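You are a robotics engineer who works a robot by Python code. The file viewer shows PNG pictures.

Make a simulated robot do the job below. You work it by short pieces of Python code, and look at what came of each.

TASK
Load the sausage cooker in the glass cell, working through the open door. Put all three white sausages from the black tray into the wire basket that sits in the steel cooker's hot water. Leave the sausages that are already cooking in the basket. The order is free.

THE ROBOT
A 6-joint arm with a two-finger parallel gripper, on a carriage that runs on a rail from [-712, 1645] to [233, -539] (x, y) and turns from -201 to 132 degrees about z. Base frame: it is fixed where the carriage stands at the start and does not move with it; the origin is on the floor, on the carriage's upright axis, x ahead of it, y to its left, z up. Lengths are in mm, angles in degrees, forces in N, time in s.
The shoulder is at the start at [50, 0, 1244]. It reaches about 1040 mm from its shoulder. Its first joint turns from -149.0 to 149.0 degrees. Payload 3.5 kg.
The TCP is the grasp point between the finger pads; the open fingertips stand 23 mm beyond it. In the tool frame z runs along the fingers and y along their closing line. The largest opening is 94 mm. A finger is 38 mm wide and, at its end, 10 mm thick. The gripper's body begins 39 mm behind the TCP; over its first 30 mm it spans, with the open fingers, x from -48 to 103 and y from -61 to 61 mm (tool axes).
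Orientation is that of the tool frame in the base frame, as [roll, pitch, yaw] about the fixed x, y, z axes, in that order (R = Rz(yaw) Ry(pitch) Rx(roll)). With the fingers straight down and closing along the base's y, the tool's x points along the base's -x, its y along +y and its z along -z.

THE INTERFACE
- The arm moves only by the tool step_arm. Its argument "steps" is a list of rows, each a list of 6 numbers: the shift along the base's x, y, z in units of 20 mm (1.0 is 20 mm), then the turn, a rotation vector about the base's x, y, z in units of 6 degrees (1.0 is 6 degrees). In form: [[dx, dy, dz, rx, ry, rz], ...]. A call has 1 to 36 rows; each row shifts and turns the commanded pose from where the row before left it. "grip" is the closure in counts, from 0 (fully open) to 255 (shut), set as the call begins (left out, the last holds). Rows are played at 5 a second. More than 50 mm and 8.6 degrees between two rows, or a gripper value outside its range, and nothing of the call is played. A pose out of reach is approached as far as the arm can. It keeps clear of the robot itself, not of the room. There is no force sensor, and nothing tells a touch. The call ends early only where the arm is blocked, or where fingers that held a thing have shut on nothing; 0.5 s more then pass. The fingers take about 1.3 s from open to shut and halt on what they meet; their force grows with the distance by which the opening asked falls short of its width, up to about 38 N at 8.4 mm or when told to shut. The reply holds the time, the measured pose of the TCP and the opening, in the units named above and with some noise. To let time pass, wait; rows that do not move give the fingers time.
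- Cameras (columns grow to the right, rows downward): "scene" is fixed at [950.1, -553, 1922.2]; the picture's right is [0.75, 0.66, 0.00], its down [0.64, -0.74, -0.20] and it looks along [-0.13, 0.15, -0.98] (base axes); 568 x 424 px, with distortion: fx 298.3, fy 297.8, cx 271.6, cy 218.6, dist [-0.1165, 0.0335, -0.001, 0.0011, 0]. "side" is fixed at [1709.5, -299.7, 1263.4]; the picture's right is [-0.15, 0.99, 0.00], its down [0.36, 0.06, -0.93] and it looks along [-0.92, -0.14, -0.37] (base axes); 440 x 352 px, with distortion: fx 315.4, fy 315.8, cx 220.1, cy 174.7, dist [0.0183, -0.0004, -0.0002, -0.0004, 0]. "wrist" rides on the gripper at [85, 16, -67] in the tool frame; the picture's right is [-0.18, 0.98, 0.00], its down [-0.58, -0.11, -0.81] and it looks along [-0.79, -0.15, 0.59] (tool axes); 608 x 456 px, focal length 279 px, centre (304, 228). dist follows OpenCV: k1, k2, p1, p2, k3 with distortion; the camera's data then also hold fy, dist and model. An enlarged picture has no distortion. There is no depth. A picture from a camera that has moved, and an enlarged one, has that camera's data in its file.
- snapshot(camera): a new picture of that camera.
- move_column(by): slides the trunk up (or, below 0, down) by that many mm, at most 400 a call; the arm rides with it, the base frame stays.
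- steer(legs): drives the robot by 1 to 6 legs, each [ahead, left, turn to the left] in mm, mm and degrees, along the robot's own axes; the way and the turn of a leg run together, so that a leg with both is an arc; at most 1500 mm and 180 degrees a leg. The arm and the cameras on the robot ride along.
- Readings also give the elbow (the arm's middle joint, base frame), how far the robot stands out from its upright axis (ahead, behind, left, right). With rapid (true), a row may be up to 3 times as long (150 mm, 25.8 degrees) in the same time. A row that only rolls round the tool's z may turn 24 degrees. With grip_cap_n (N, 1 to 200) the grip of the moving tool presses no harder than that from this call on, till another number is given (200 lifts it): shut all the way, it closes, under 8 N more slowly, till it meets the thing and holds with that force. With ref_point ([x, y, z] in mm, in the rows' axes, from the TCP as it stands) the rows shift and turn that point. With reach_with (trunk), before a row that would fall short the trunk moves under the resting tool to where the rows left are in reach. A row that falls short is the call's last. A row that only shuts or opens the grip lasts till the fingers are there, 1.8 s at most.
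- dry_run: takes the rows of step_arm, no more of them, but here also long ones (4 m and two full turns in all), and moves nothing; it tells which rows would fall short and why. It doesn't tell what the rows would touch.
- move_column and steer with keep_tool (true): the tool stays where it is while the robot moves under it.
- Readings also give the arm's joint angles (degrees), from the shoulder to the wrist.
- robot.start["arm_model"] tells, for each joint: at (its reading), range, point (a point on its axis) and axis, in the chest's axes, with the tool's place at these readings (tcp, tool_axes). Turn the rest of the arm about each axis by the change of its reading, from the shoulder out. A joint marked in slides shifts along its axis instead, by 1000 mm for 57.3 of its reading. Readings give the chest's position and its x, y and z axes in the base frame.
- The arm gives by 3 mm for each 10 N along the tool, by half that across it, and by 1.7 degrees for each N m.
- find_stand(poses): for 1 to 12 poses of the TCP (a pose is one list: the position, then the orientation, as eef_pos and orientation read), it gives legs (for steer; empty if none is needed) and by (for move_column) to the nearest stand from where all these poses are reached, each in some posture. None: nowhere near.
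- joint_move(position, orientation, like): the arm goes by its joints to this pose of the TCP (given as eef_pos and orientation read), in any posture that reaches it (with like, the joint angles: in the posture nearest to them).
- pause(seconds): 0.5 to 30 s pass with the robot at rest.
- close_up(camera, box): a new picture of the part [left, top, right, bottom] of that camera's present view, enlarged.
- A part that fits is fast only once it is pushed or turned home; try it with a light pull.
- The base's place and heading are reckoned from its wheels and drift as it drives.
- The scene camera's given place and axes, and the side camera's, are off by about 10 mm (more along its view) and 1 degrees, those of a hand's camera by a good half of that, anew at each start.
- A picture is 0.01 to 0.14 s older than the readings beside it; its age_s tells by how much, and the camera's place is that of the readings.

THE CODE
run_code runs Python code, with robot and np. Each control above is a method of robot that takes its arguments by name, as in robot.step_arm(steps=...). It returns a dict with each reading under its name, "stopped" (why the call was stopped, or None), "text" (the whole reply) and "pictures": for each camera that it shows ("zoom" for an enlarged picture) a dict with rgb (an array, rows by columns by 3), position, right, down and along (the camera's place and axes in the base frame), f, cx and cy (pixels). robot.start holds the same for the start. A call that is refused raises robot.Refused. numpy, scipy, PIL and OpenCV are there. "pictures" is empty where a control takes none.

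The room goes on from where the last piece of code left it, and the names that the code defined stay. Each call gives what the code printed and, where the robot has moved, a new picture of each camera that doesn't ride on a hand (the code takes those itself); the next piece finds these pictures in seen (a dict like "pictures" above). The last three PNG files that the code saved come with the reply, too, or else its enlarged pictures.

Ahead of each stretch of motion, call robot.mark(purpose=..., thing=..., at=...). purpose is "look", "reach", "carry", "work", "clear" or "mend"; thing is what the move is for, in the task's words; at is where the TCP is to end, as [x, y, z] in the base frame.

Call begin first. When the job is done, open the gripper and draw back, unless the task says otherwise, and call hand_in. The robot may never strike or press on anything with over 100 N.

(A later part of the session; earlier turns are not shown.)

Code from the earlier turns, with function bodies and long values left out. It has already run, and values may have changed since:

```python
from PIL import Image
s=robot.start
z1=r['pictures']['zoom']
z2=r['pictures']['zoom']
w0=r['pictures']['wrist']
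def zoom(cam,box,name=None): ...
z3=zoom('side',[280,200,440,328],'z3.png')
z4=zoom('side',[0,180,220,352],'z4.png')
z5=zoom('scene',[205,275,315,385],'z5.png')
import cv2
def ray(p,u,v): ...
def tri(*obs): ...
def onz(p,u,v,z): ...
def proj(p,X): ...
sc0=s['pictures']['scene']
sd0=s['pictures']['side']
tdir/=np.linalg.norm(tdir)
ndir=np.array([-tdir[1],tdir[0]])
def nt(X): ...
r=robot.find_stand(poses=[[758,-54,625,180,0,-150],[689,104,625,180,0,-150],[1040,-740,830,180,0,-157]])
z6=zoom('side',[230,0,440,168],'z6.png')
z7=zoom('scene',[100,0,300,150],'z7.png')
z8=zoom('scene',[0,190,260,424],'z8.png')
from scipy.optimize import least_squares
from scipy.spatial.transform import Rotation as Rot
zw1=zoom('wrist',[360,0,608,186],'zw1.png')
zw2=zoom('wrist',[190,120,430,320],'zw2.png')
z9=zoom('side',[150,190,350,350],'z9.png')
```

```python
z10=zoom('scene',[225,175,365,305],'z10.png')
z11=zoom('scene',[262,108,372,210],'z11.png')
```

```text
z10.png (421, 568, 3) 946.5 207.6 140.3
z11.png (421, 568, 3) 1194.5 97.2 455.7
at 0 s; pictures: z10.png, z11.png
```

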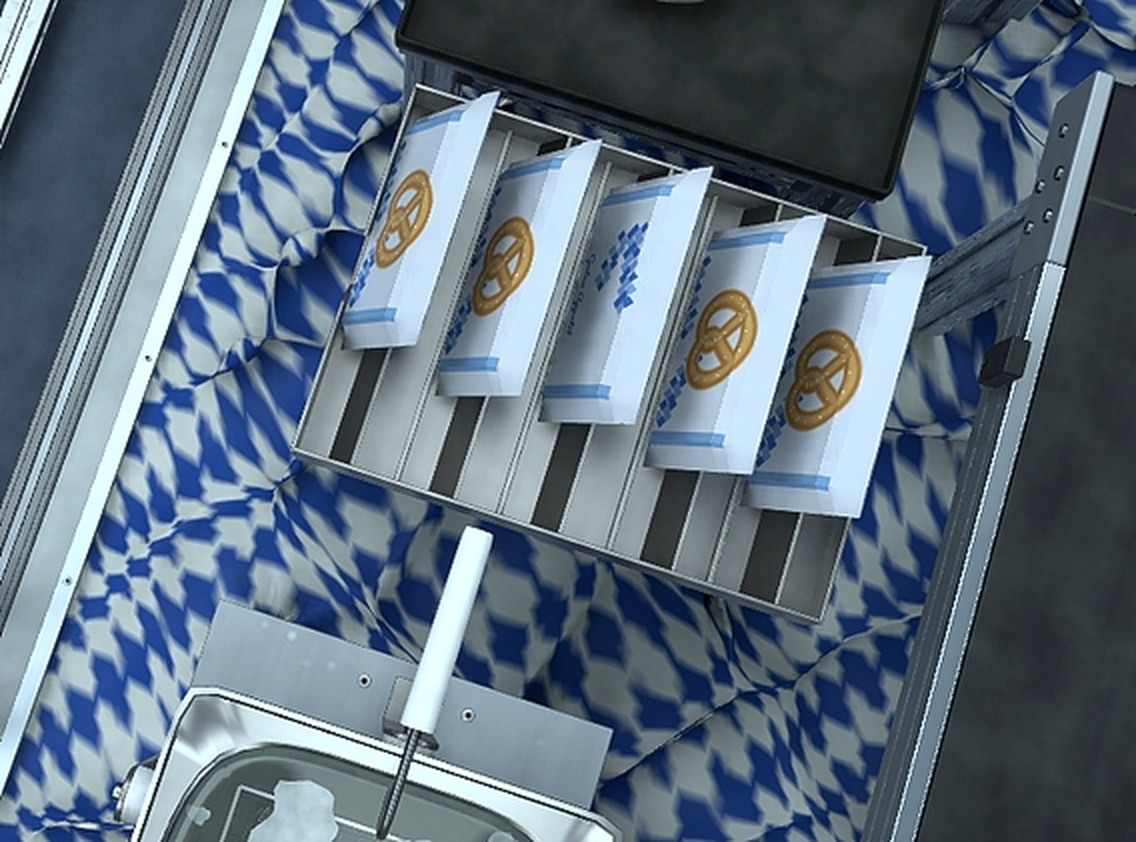

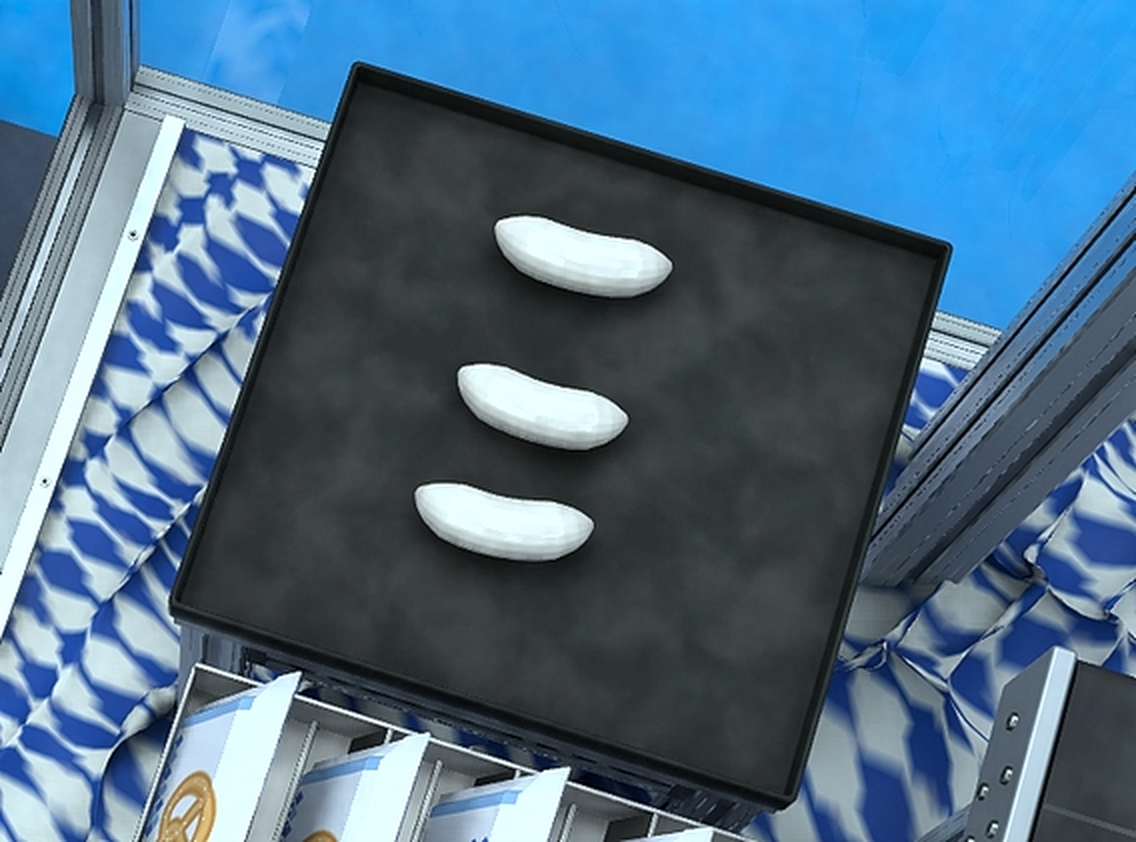

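```python
for z in (z1,z2,z5,z7,z8,z10,z11,sc0): z['cam']='scene'
for z in (z3,z4,z6,z9,sd0): z['cam']='side'
for z in (w0,zw1,zw2): z['cam']='wrist'
P={
'trA':[(z11,357,64),(z3,478,112),(zw1,1178,52)],
'trB':[(z11,171,604),(z3,35,170),(zw1,62,620)],
'trC':[(z11,793,800),(z3,348,555)],
'trD':[(z11,950,244),(zw1,1053,830)],
's3n':[(z11,497,228),(zw1,880,466)],
's2n':[(z11,459,375),(zw1,602,600)],
's1f':[(z11,593,524),(z3,380,335)],
's2f':[(z11,628,419),(z3,480,318)],
's3f':[(z11,672,265),(z3,618,293)],
'b1L':[(z10,499,91),(z9,598,135),(zw2,905,342)],
'b1R':[(z10,415,345),(z9,378,163),(zw2,583,467)],
'b2L':[(z10,602,140),(z9,631,185),(zw2,940,432)],
'b2R':[(z10,520,395),(z9,394,217),(zw2,637,540)],
'b3L':[(z10,712,167),(z9,688,242),(zw2,997,501)],
'b3R':[(z10,633,423),(z9,437,279),(zw2,708,595)],
'b4L':[(z10,826,215),(z9,739,315),(zw2,1028,570)],
'b4R':[(z10,751,474),(z9,467,360),(zw2,757,653)],
'b5L':[(z10,932,256),(z9,798,393),(zw2,1058,626)],
'b5R':[(z10,860,517),(z9,503,444),(zw2,799,697)],
'sc1':[(z10,364,681),(z9,102,352),(zw2,343,472)],
'sc2':[(z10,468,715),(z9,114,422),(zw2,414,526)],
'pc1':[(z10,220,601),(z9,114,263),(zw2,247,367)],
'pc2':[(z10,612,729),(z9,166,527),(zw2,515,577)],
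'he':[(z10,479,532),(z9,258,115),(zw2,491,727)],
'hr':[(z10,419,728),(z9,76,144),(zw2,328,765)],
'rk1':[(z10,293,451),(z9,257,235),(zw2,403,326)],
'rk2':[(z10,416,85),(zw2,850,107)],
'ck1':[(z5,405,55),(z4,630,128)],
'ck2':[(z5,885,208),(z4,660,335),(zw2,445,802)],
'ck3':[(z5,188,690),(z4,178,178)],
'ht1':[(z5,402,752),(z4,153,230)],
'ht2':[(z5,500,787),(z4,132,274)],
'ft1':[(z6,110,449),(z7,507,708)],
'ft2':[(z6,223,453),(z7,628,594)],
}
known={'ft1':([416,-363,1047],4.),'ft2':([416,-259,1047],4.)}
levels=[['trA','trB','trC','trD'],['s3n','s2n','s1f','s2f','s3f'],['sc1','sc2','pc1','pc2'],['ck1','ck2','ck3'],['rk1','rk2']]
cams=['scene','side','wrist']
def corr(p,c):
    B=np.stack([p['right'],p['down'],p['along']],1)
    B2=B@Rot.from_rotvec(np.radians(c[3:])).as_matrix()
    q=dict(p);q['position']=p['position']+B@c[:3];q['right'],q['down'],q['along']=B2.T
    return q
def bundle(P,known,levels,verbose=True):
    names=list(P)
    X0=np.array([tri(*[(p,(u-.5)/2,(v-.5)/2) for p,u,v in P[n]])[0] for n in names])
    def res(x,det=False):
        C={c:x[6*i:6*i+6] for i,c in enumerate(cams)};X=dict(zip(names,x[18:].reshape(-1,3)))
        r=[];d={}
        for c in cams:
            k=0.6 if c=='wrist' else 1
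            r+=list(C[c]/(k*np.array([6,6,10,.6,.6,.6])))
        cache={}
        for n in names:
            d[n]=[]
            for p,u,v in P[n]:
                if id(p) not in cache: cache[id(p)]=corr(p,C[p['cam']])
                e=(proj(cache[id(p)],X[n])-[(u-.5)/2,(v-.5)/2]); r+=list(e/1.0); d[n].append(e.round(1).tolist())
        for n,(K,sg) in known.items(): r+=list((X[n]-K)/sg)
        for L in levels:
            zs=np.array([X[n][2] for n in L]);r+=list((zs-zs.mean())/1.)
        if det: return C,X,d
        return np.array(r)
    sol=least_squares(res,np.r_[np.zeros(18),X0.ravel()],loss='soft_l1',f_scale=1.5)
    C,X,d=res(sol.x,True)
    if verbose:
        for c in cams: print(c,C[c].round(2))
        for n in names: print(n,X[n].round(1),nt(X[n]),d[n])
    return C,X
C,X=bundle(P,known,levels)
```

```text
scene [ 0.15 -9.04  3.53 -0.28  0.83 -0.11]
side [-7.41 -2.42 -3.53 -0.06  0.1  -0.4 ]
wrist [-2.07 -6.01 -8.24  0.2   0.14 -0.48]
trA [533.2 100.7 640.6] [529. 119.] [[0.4, 0.8], [0.6, -0.8], [-0.1, -0.3]]
trB [ 668.8 -221.1  640.6] [526. 469.] [[0.3, 0.6], [-0.9, -0.3], [0.7, -0.3]]
trC [1001.8  -79.5  639.8] [888. 471.] [[0.0, 0.9], [0.6, -0.9]]
trD [864.6 241.7 640.7] [890. 121.] [[0.1, 0.5], [0.2, -0.3]]
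s3n [658.7  77.7 637.6] [635. 190.] [[-0.2, -0.9], [-0.2, 0.3]]
s2n [700.2  -6.2 637.6] [640. 284.] [[0.1, -1.4], [-0.5, 0.3]]
s1f [816.  -26.4 638. ] [738. 348.] [[0.1, -0.1], [-0.2, 0.1]]
s2f [790.8  35.6 638.4] [740. 281.] [[-0.2, -0.2], [-0.1, 0.6]]
s3f [750.3 125.8 638.3] [739. 183.] [[-0.4, -0.0], [0.2, 0.5]]
b1L [ 764.2 -229.1  738.4] [610. 514.] [[0.7, 0.4], [0.9, -0.9], [-0.6, -0.5]]
b1R [ 832.3 -390.2  737.1] [609. 689.] [[0.9, -0.1], [0.3, -0.3], [-0.7, -0.3]]
b2L [ 834.5 -209.9  737.8] [683. 524.] [[0.1, -0.2], [-0.1, 0.1], [-0.1, 0.0]]
b2R [ 902.6 -371.6  737.8] [681. 699.] [[0.1, 0.1], [0.2, -0.1], [-0.2, -0.1]]
b3L [ 899.7 -176.9  737.5] [756. 520.] [[0.1, -0.0], [-0.5, 0.0], [0.3, -0.0]]
b3R [ 967.6 -338.1  737.3] [754. 695.] [[0.2, 0.1], [-0.2, -0.2], [0.1, -0.2]]
b4L [ 974.5 -153.2  736.7] [834. 528.] [[-0.5, -0.2], [-0.5, 0.5], [0.6, 0.5]]
b4R [1043.7 -314.6  737.1] [833. 703.] [[-0.2, 0.2], [0.4, 0.0], [-0.2, 0.1]]
b5L [1042.6 -129.1  737.1] [906. 533.] [[-0.4, -0.4], [-0.3, 0.5], [0.2, 0.6]]
b5R [1110.9 -291.3  737.4] [904. 708.] [[-1.2, 0.0], [1.1, 0.5], [-0.5, 0.9]]
sc1 [ 944.9 -570.3  631.7] [641. 899.] [[0.2, -0.0], [0.1, 0.3], [-0.4, -0.3]]
sc2 [1011.8 -541.7  631.8] [713. 899.] [[0.3, 0.2], [0.3, 0.2], [-0.5, -0.5]]
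pc1 [ 838.  -593.4  631.2] [533. 877.] [[1.0, -0.1], [-0.2, -0.6], [-0.5, -0.2]]
pc2 [1090.7 -486.5  630.7] [808. 880.] [[0.3, 0.9], [0.3, -1.0], [0.3, -0.0]]
he [ 938.7 -459.6  827.5] [679. 795.] [[0.3, -0.9], [-0.6, 0.4], [-0.3, 0.2]]
hr [ 983.9 -566.9  821.8] [678. 911.] [[-1.4, -0.1], [-0.6, 0.3], [2.0, 0.4]]
rk1 [ 807.2 -486.7  646. ] [548. 767.] [[-0.2, -1.2], [-0.4, 0.7], [-0.2, 0.6]]
rk2 [ 702.7 -241.   646.2] [549. 500.] [[-0.5, 0.8], [0.6, -0.1]]
ck1 [ 872.4 -635.7  794.5] [548. 930.] [[0.0, -0.8], [-1.2, 0.9]]
ck2 [1108.8 -532.7  793.6] [806. 929.] [[0.5, 0.5], [-0.4, -2.6], [0.7, -0.9]]
ck3 [ 996.8 -929.1  794.1] [ 546. 1249.] [[-0.1, 0.6], [1.0, 0.2]]
ht1 [1091.1 -875.   815.6] [ 654. 1236.] [[-0.0, 0.1], [0.1, 0.0]]
ht2 [1136.4 -855.8  815.1] [ 703. 1237.] [[0.1, -0.3], [-0.4, -0.1]]
ft1 [ 419.1 -364.1 1047.3] [240. 501.] [[-0.2, 0.4], [-0.0, -0.4]]
ft2 [ 421.5 -255.9 1047.9] [285. 402.] [[0.4, 0.2], [-0.6, 0.1]]
at 0 s; pictures: none, as the robot has not moved
```

```python
def cc(p): return corr(p,C[p['cam']])
def bearing(*obs):
    A=np.zeros((2,2));b=np.zeros(2)
    for p,u,v in obs:
        o,d=ray(cc(p),u,v);d=d[:2]/np.linalg.norm(d[:2]);M=np.eye(2)-np.outer(d,d);A+=M;b+=M@o[:2]
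    Xb=np.linalg.solve(A,b);return Xb.round(0),nt(Xb)
print('left post',bearing((z7,886/2,20/2),(z6,640/2,400/2)))
print('door hinge stile',bearing((z8,100/2,225/2),(sd0,325/2.5,150/2.5)))
print('right post',bearing((z8,100/2,440/2),(sd0,268/2.5,150/2.5)))
X_=tri((cc(z7),810/2,60/2),(cc(z6),585/2,432/2));print('latch',X_,nt(X_[0]))
X_=tri((cc(z7),895/2,178/2),(cc(z6),590/2,462/2));print('latch2',X_,nt(X_[0]))
# foam patches -> water level
for a,b in [((573,261),(534,240)),((707,294),(542,297)),((411,196),(541,174)),((328,488),(331,203)),((303,553),(285,207)),((736,465),(414,348))]:
    X_=tri((cc(z5),a[0]/2,a[1]/2),(cc(z4),b[0]/2,b[1]/2));print('foam',X_,nt(X_[0]))
def topview(p,z,n0,n1,t0,t1,sc=2):
    p=cc(p) if 'cam' in p else p
    N,T=np.meshgrid(np.arange(n0,n1,1/sc),np.arange(t0,t1,1/sc))
    W=np.stack([N*ndir[0]+T*tdir[0],N*ndir[1]+T*tdir[1],np.full_like(N,z)],-1)-p['position']
    u=p['cx']+p['f']*(W@p['right'])/(W@p['along']);v=p['cy']+p['f']*(W@p['down'])/(W@p['along'])
    im=cv2.remap(p['rgb'],u.astype('f4'),v.astype('f4'),cv2.INTER_CUBIC).copy()
    for n in range(int(np.ceil(n0/50))*50,n1,50):
        cv2.line(im,(int((n-n0)*sc),0),(int((n-n0)*sc),12),(255,0,0),1);cv2.putText(im,str(n),(int((n-n0)*sc)+2,24),0,.45,(255,0,0),1)
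    for t in range(int(np.ceil(t0/50))*50,t1,50):
        cv2.line(im,(0,int((t-t0)*sc)),(12,int((t-t0)*sc)),(255,0,0),1);cv2.putText(im,str(t),(14,int((t-t0)*sc)+4),0,.45,(255,0,0),1)
        for n in range(int(np.ceil(n0/50))*50,n1,50): cv2.circle(im,(int((n-n0)*sc),int((t-t0)*sc)),1,(255,0,0),-1)
    return im
Image.fromarray(topview(z5,760,520,840,900,1280,2.5)).save('tv.png')
Image.fromarray(topview(z11,638,560,820,130,420,3)).save('tv2.png')
```

```text
left post (array([291., 148.]), array([326., -21.]))
door hinge stile (array([ 622., -791.]), array([257., 973.]))
right post (array([ 704., -831.]), array([ 316., 1043.]))
latch (array([ 237. ,  121.9, 1052.9]), [4.5, 4.5]) [266. -18.]
latch2 (array([ 334.7,  102. , 1037.8]), [2.9, 2.9]) [348.  39.]
foam (array([1006.4, -657.2,  777.2]), [0.5, 0.5]) [ 663. 1003.]
foam (array([1069. , -624.7,  777.9]), [0.2, 0.2]) [733. 998.]
foam (array([ 922.1, -687.6,  778.2]), [0.5, 0.5]) [573. 997.]
foam (array([ 986.1, -820.1,  777.9]), [0.1, 0.1]) [ 579. 1144.]
foam (array([ 997. , -850. ,  778.1]), [0.8, 0.8]) [ 577. 1176.]
foam (array([1133.6, -677.7,  780.6]), [0.1, 0.1]) [ 771. 1072.]
at 0 s; pictures: tv.png, tv2.png
```

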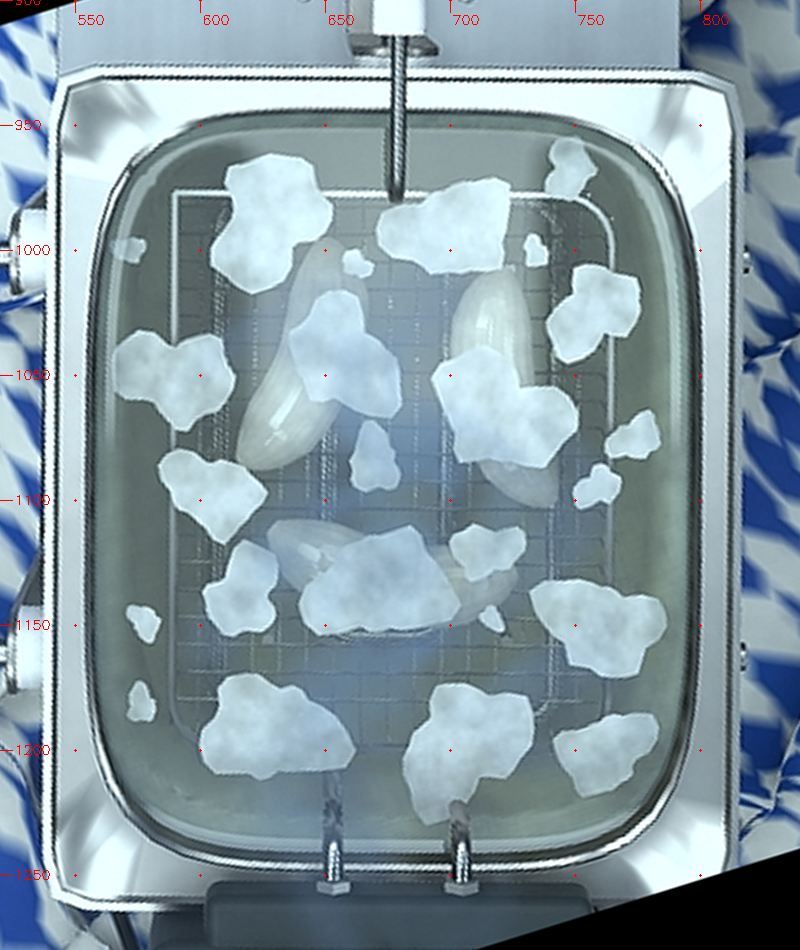

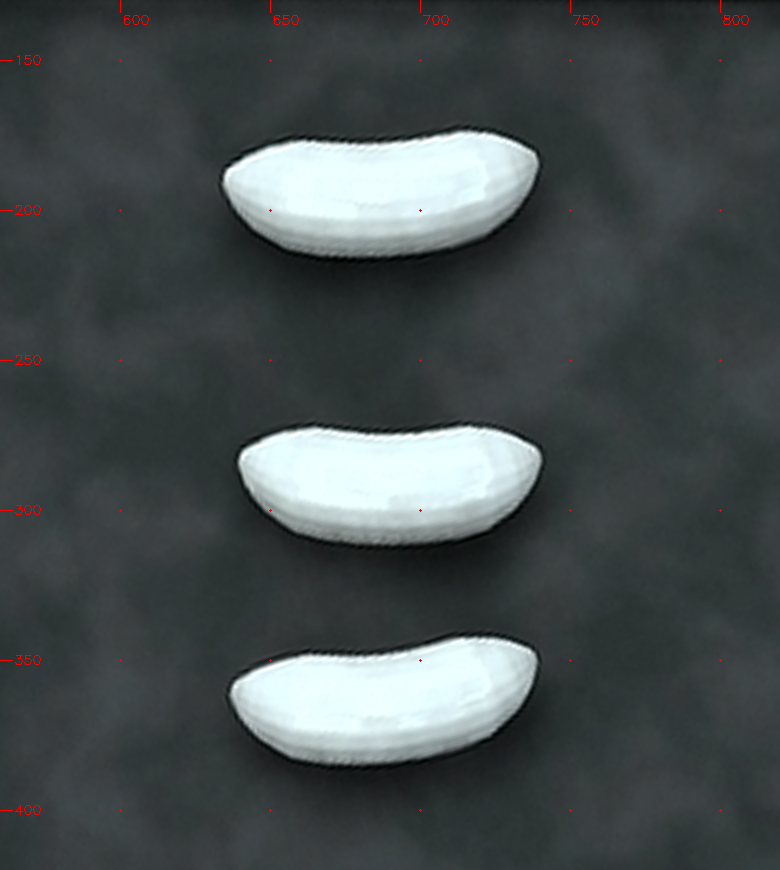

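```python
for uv in [(290,118),(60,0)]:
    Xd=onz(cc(w0),uv[0]/2,uv[1]/2,300);print('door',Xd,nt(Xd))
def W(n,t,z): return np.r_[n*ndir+t*tdir,z]
z12=zoom('side',[20,200,180,290]);z12['cam']='side'
im=cv2.resize(z12['rgb'],None,fx=3,fy=3,interpolation=cv2.INTER_CUBIC)
im=np.clip((im.astype(float)-60)*1.9,0,255).astype('u1')
Image.fromarray(im).save('z12raw.png')
o=cc(z5)['position']
for col,(n,t) in zip([(255,0,0),(255,128,0),(0,255,0),(0,255,255),(0,0,255),(255,0,255),(255,255,0)],[(653,995),(618,1085),(722,1008),(740,1101),(628,1112),(727,1135),(589,977)]):
    Q=W(n,t,760)
    for z in (780,760,740,720,700,680):
        Xq=o+(Q-o)*(z-o[2])/(Q[2]-o[2]);u=proj(cc(z12),Xq)*3+1
        cv2.circle(im,(int(u[0]),int(u[1])),3,col,-1);cv2.putText(im,str(z),(int(u[0])+4,int(u[1])+4),0,.4,col,1)
Image.fromarray(im).save('z12.png')
def rows_to(cur,yaw,tgt,tyaw,vmax=45,wmax=7,nmin=2,via=None):
    cur=np.array(cur,float);tgt=np.array(tgt,float)
    dy=(tyaw-yaw+180)%360-180
    ss=np.linspace(0,1,200)[:,None]
    path=cur+(tgt-cur)*ss if via is None else (1-ss)**2*cur+2*ss*(1-ss)*np.array(via)+ss**2*tgt
    L=np.r_[0,np.cumsum(np.linalg.norm(np.diff(path,axis=0),axis=1))]
    N=max(nmin,int(np.ceil(max(L[-1]/vmax,abs(dy)/wmax)*np.pi/2)))
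    f=(1-np.cos(np.linspace(0,np.pi,N+1)))/2
    pts=np.stack([np.interp(f*L[-1],L,path[:,i]) for i in range(3)],1)
    return [[*(d/20),0,0,a*dy/6] for d,a in zip(np.diff(pts,axis=0),np.diff(f))]
S1=W(689,366,1070.2);print(S1)
rows=rows_to(s['eef_pos'],-180,S1,-150.5)
rows=np.array(rows).tolist()
print(len(rows),robot.dry_run(steps=rows)['text'])
```

```text
door [ 581.5 -796.9  300. ] [217. 962.]
door [ 414.1 -987.5  300. ] [ -12. 1071.]
None (351, 440, 3) 875.5 550.9 -19.0
[ 777.68663452  -62.2936472  1070.2       ]
16 every row is in reach
at 0 s; pictures: scene, side, z12raw.png, z12.png
```

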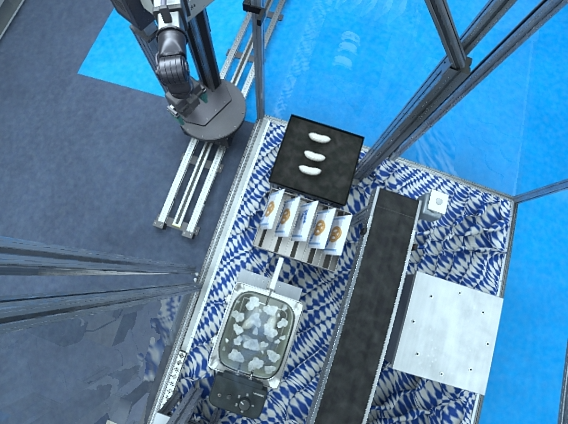

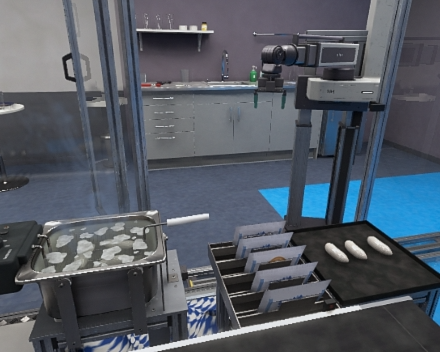

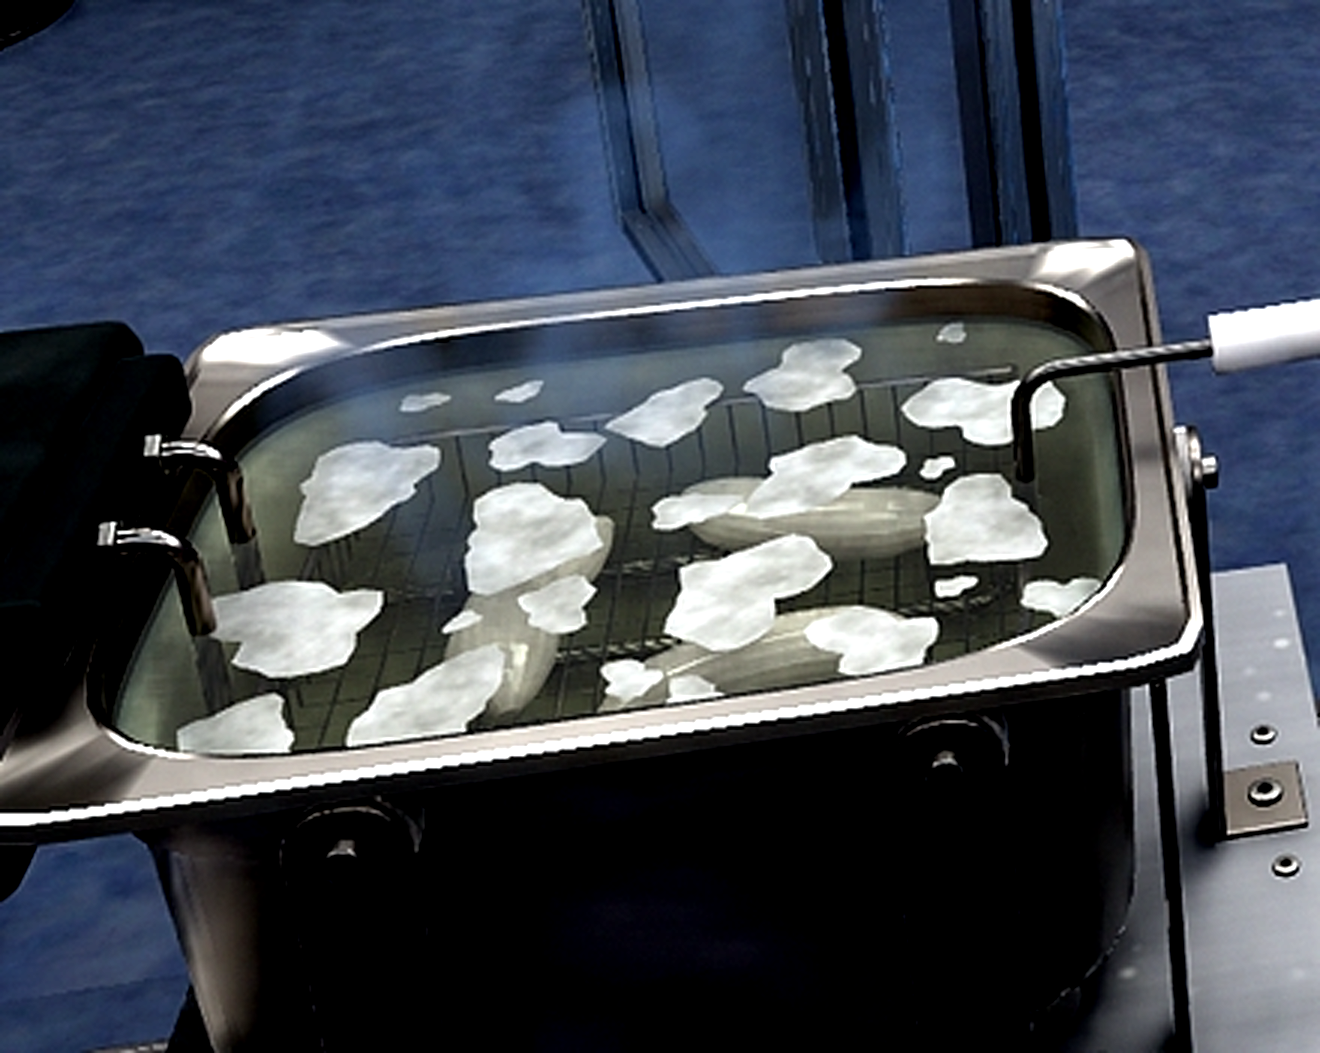

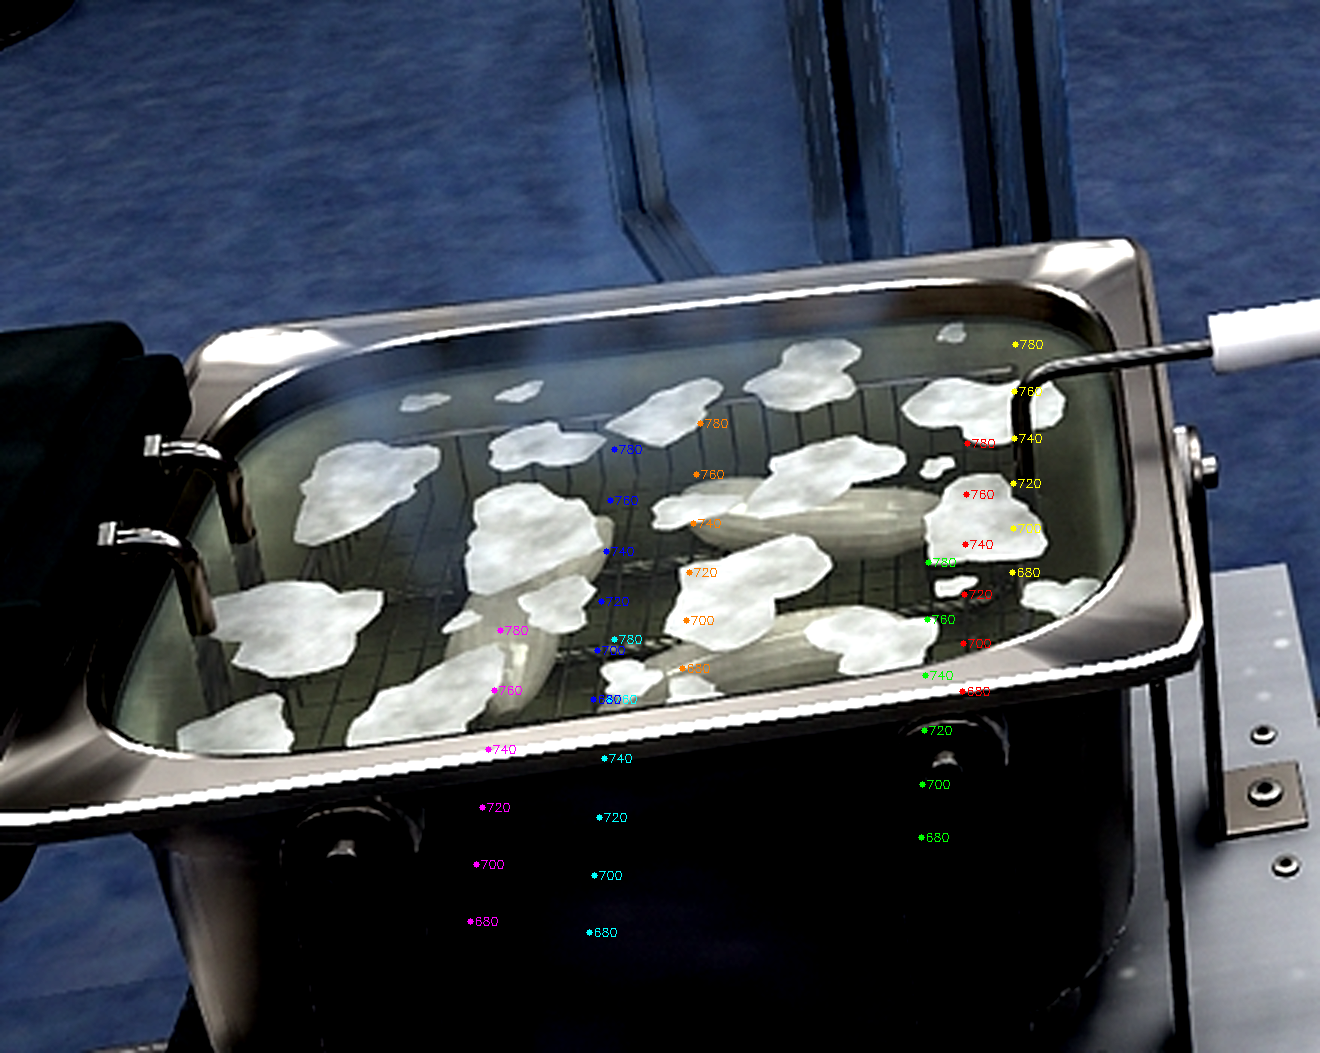

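```python
def zavg(cam,box,n=6):
    zs=[robot.close_up(camera=cam,box=box)['pictures']['zoom'] for _ in range(n)]
    z=dict(zs[0]);z['rgb']=np.mean([a['rgb'] for a in zs],0).astype('u1');z['cam']=cam;return z
def enh(im,cl=4):
    lab=cv2.cvtColor(im,cv2.COLOR_RGB2LAB);lab[...,0]=cv2.createCLAHE(cl,(6,6)).apply(lab[...,0]);return cv2.cvtColor(lab,cv2.COLOR_LAB2RGB)
za=zavg('side',[40,218,110,274]);Image.fromarray(enh(cv2.resize(za['rgb'],None,fx=3,fy=3,interpolation=cv2.INTER_CUBIC))).save('a.png')
zb=zavg('scene',[220,320,296,378]);zb2=dict(zb);zb2['rgb']=enh(zb['rgb'])
Image.fromarray(topview(zb2,769,550,810,1070,1250,5)).save('b.png')
zc=zavg('scene',[225,290,301,348]);zc2=dict(zc);zc2['rgb']=enh(zc['rgb'])
Image.fromarray(topview(zc2,769,550,810,940,1120,5)).save('c.png')
```

```text
at 0 s; pictures: a.png, b.png, c.png
```

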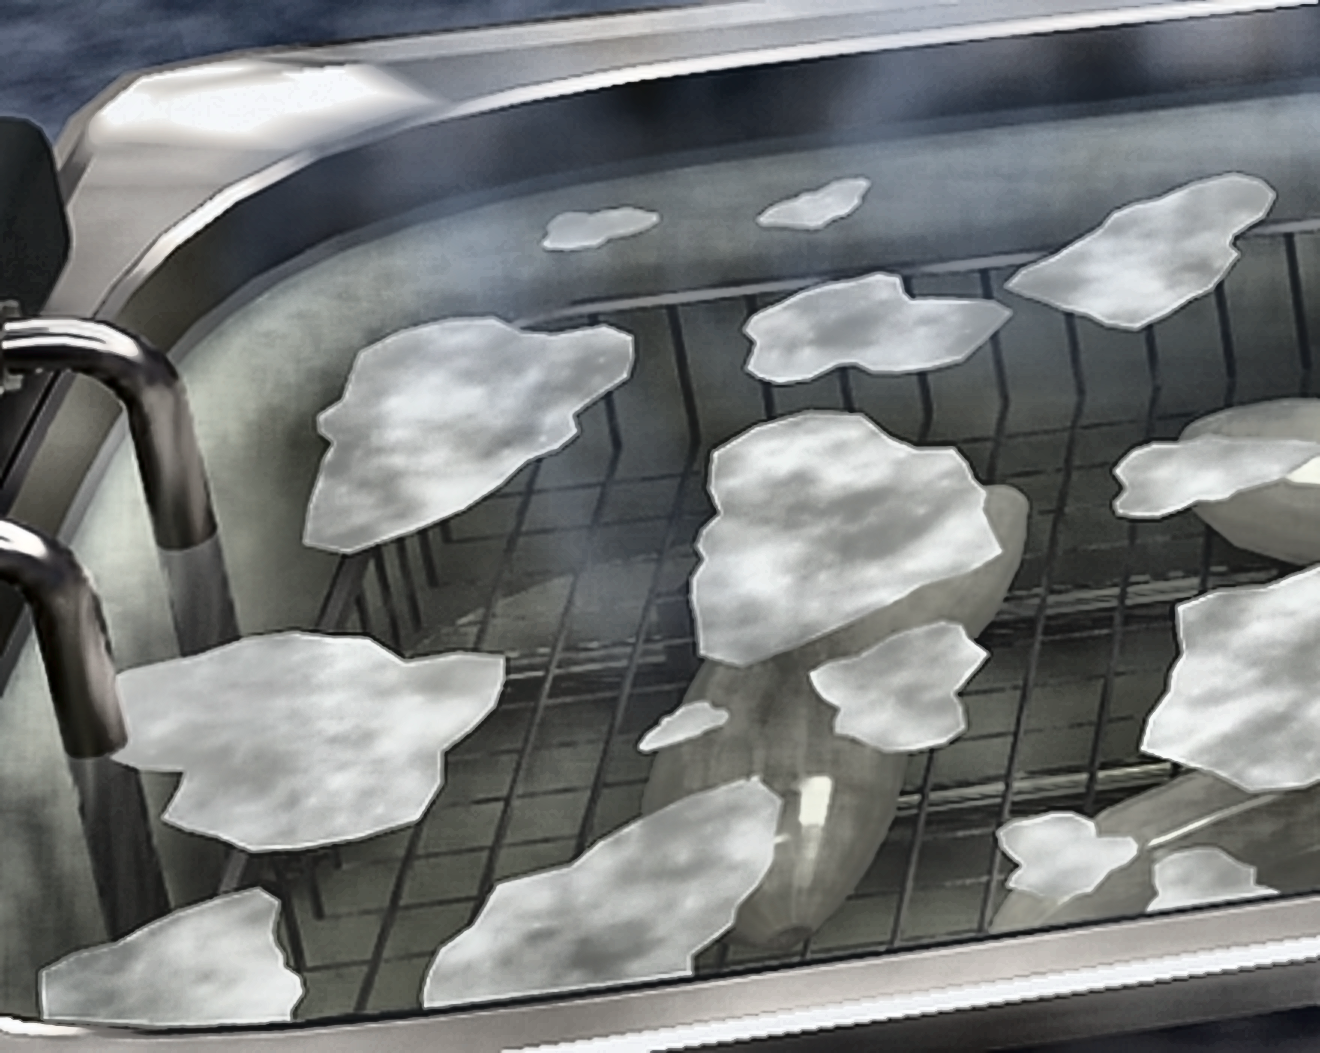

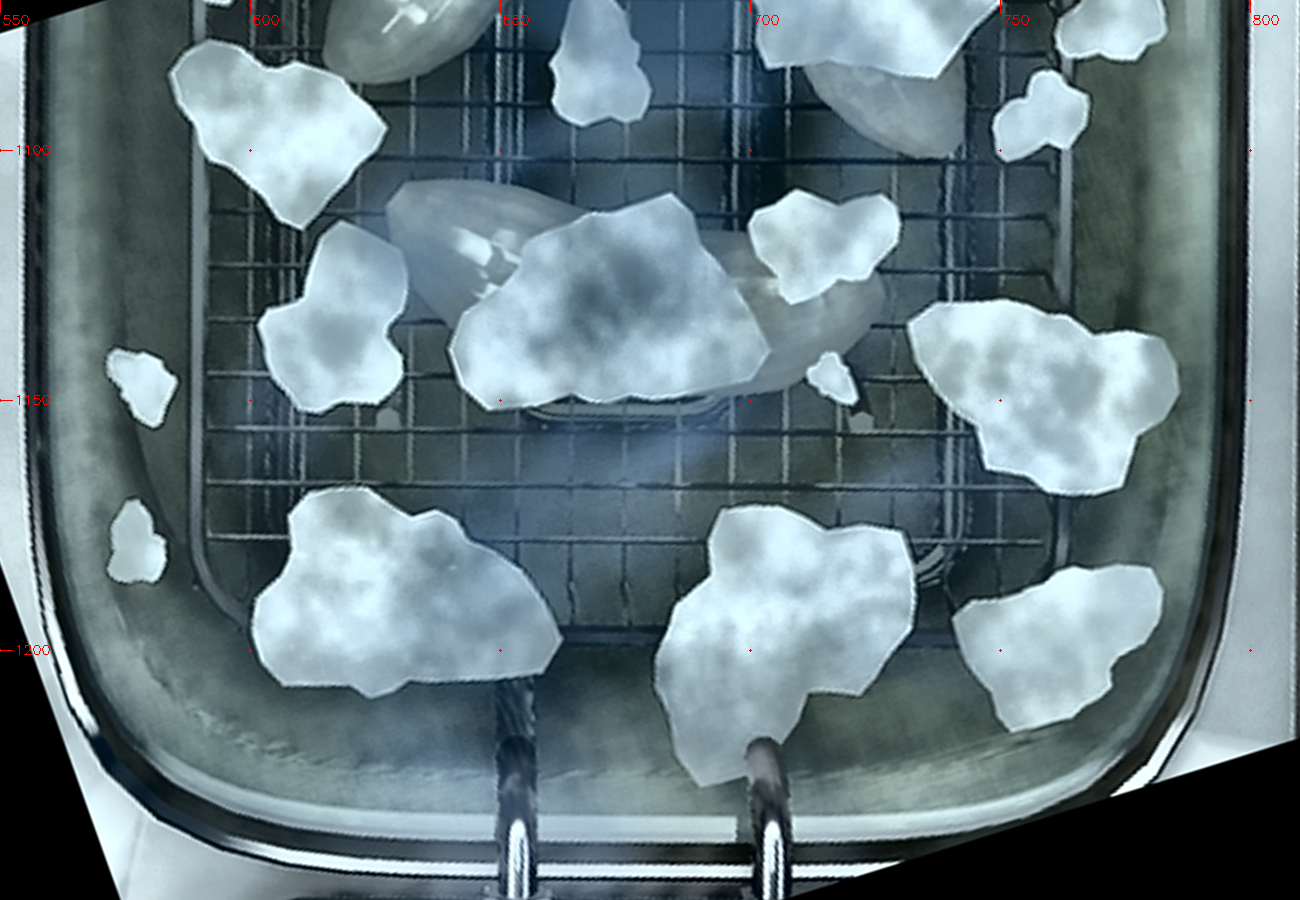

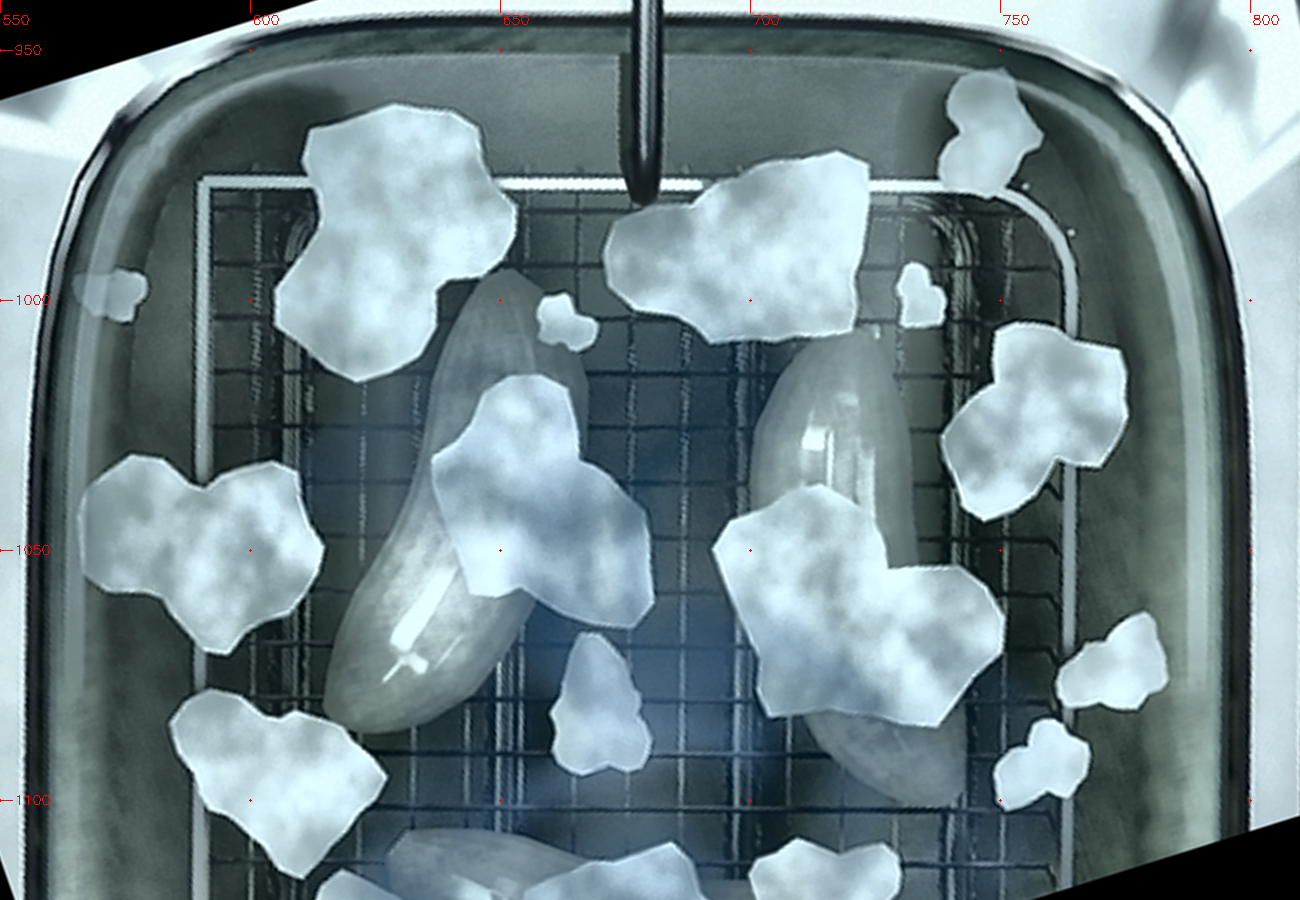

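```python
def show(r):
    global last
    last=r
    print('t',r['time_s'],'pos',r['eef_pos'],'nt',nt(np.array(r['eef_pos'])),'ori',r['orientation'],'w',r['width'],'q',r['joint angles'],'base',r['robot x, y, heading'],'stopped',r['stopped'])
robot.mark(purpose='reach',thing='first white sausage on the black tray',at=[777.7,-62.3,652])
show(robot.step_arm(steps=rows,grip=90))
if not last['stopped']:
    show(robot.move_column(by=-350))
print(last['text'])
w1=robot.snapshot(camera='wrist')['pictures']['wrist'];w1['cam']='wrist'
Image.fromarray(w1['rgb']).resize((1216,912),Image.LANCZOS).save('w.png')
```

```text
t 3.6 pos [777.2, -62.7, 1071.7] nt [688. 366.] ori [180.0, 0.0, -150.6] w 61.1 q [4.9, 0.0, 9.5, 9.5, 0.0, -90.1, -34.4] base [1.1, 0.4, 0.3] stopped None
t 7.9 pos [778.1, -62.2, 722.5] nt [689. 366.] ori [-180.0, 0.0, -150.7] w 61.1 q [4.9, 0.0, 9.5, 9.5, 0.0, -90.0, -34.3] base [1.1, 0.4, 0.3] stopped None
time_s: 7.9
eef_pos: [778.1, -62.2, 722.5]
orientation: [-180.0, 0.0, -150.7]
width: 61.1
joint angles: [4.9, 0.0, 9.5, 9.5, 0.0, -90.0, -34.3]
elbow: [679.8, -53.3, 894.1]
trunk travel left (down, up): [-419.0, 551.0]
robot x, y, heading: [1.1, 0.4, 0.3]
stands out: [827.0, 907.0, 1886.0, 780.0]
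chest position: [-0.5, 0.6, 894.0]
chest axes: [[1.0, 0.0, 0.0], [0.0, 1.0, 0.0], [0.0, 0.0, 1.0]]
at 8 s; pictures: scene, side, w.png
```

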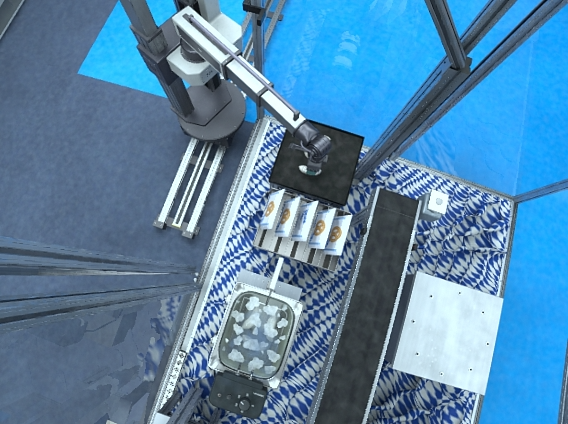

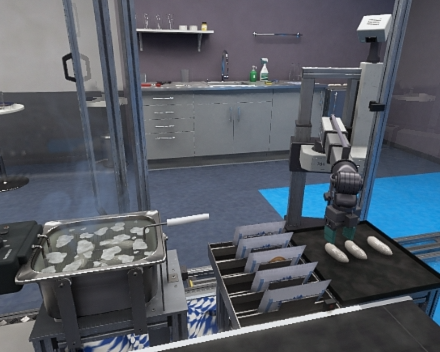

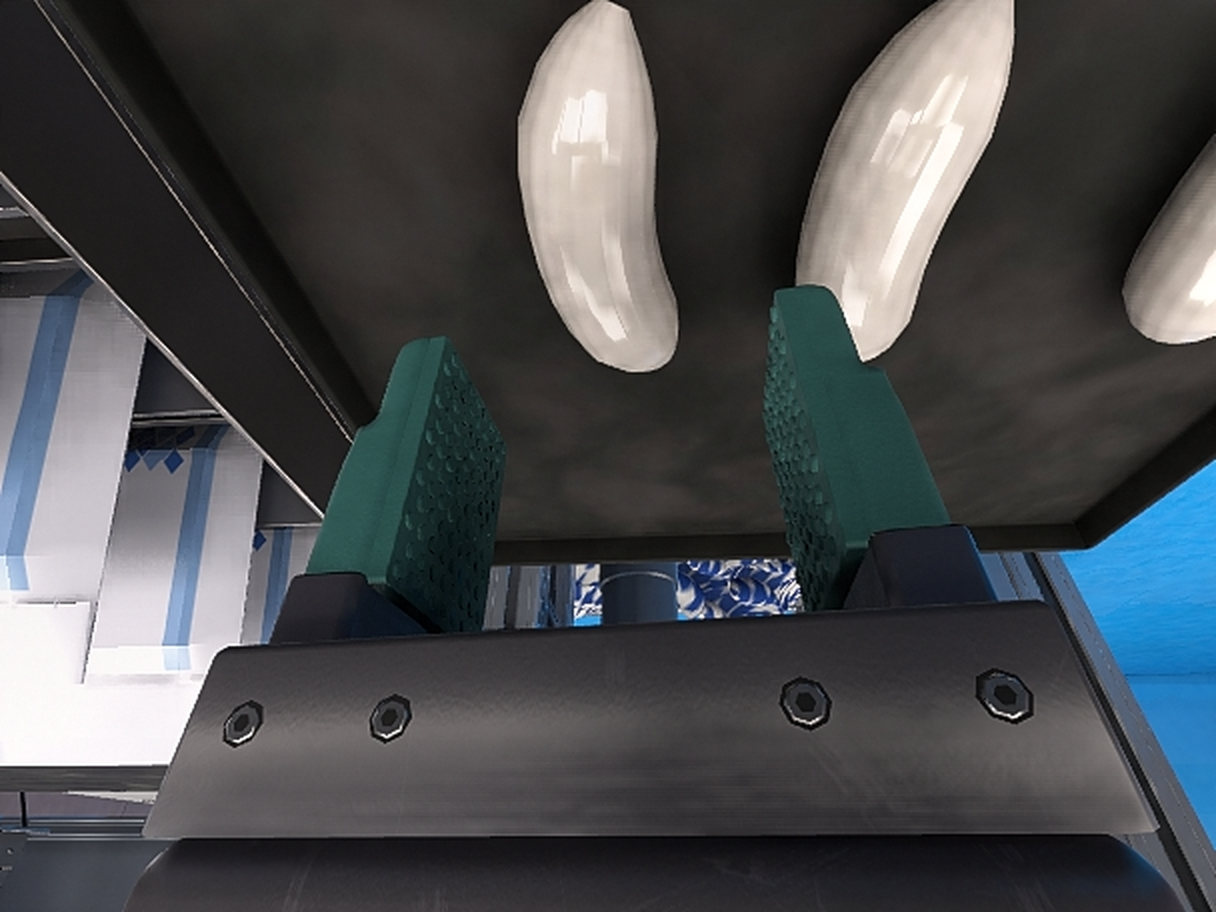

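```python
def toolX(r,v): return np.array(r['eef_pos'])+Rot.from_euler('xyz',r['orientation'],degrees=True).apply(v)
r1=last
for v in ([19,-30.5,23],[-19,-30.5,23],[19,30.5,23],[-19,30.5,23]):
    print(v,proj(w1,toolX(r1,v))*2,proj(cc(w1),toolX(r1,v))*2)
for v in ([19,-47,23],[-19,-47,23],[19,47,23],[-19,47,23]):
    print(v,proj(w0,toolX(s,v))*2,proj(cc(w0),toolX(s,v))*2)
for n in ['trD','b4L','b5L','b3L','s1f']: print(n,proj(w1,X[n])*2,proj(cc(w1),X[n])*2)
print(w1['position'],toolX(r1,[85,16,-67]))
z13=zoom('side',[300,190,400,270],'z13.png');z13['cam']='side'
z14=zoom('scene',[275,125,355,190],'z14.png');z14['cam']='scene'
for v in ([0,-35.5,23],[0,35.5,23]): print(proj(cc(z13),toolX(r1,v))*2,proj(cc(z14),toolX(r1,v))*2)
Image.fromarray(topview(w1,638,560,820,130,420,3)).save('tv2.png')
```

```text
[19, -30.5, 23] [448.31007271 317.63547986] [468.19944255 355.5802775 ]
[-19, -30.5, 23] [509.05029005 433.05330964] [520.67399574 457.75205117]
[19, 30.5, 23] [756.73863609 270.2363338 ] [755.69863725 317.25079226]
[-19, 30.5, 23] [752.19580031 404.04249829] [750.69014166 433.83861833]
[19, -47, 23] [372.57393715 316.8868407 ] [397.16301996 353.67034092]
[-19, -47, 23] [448.46714598 430.89930635] [463.14869854 454.9341898 ]
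[19, 47, 23] [851.36195866 240.6131759 ] [843.11092094 291.91447609]
[-19, 47, 23] [825.20785524 384.26007549] [819.38292796 416.39982609]
trD [1088.50832345  527.13112562] [1076.72066041  541.79970356]
b4L [244.95462182 707.09861501] [257.91363235 712.44045228]
b5L [320.28285277 740.14845663] [327.65423484 744.13868337]
b3L [109.5030773  648.82435242] [135.40693721 657.81566516]
s1f [672.38525602 338.222308  ] [674.78519741 361.81987242]
[695.6 -91.5 788.8] [696.14399262 -89.84440004 789.5       ]
z13.png (351, 440, 3) 1387.3 -349.1 -67.1
z14.png (421, 568, 3) 1878.6 5.6 601.6
[251.68322317 429.87139806] [500.15753613 631.16858216]
[407.4472681  394.39190894] [536.76325636 439.8630484 ]
at 8 s; pictures: z13.png, z14.png, tv2.png
```

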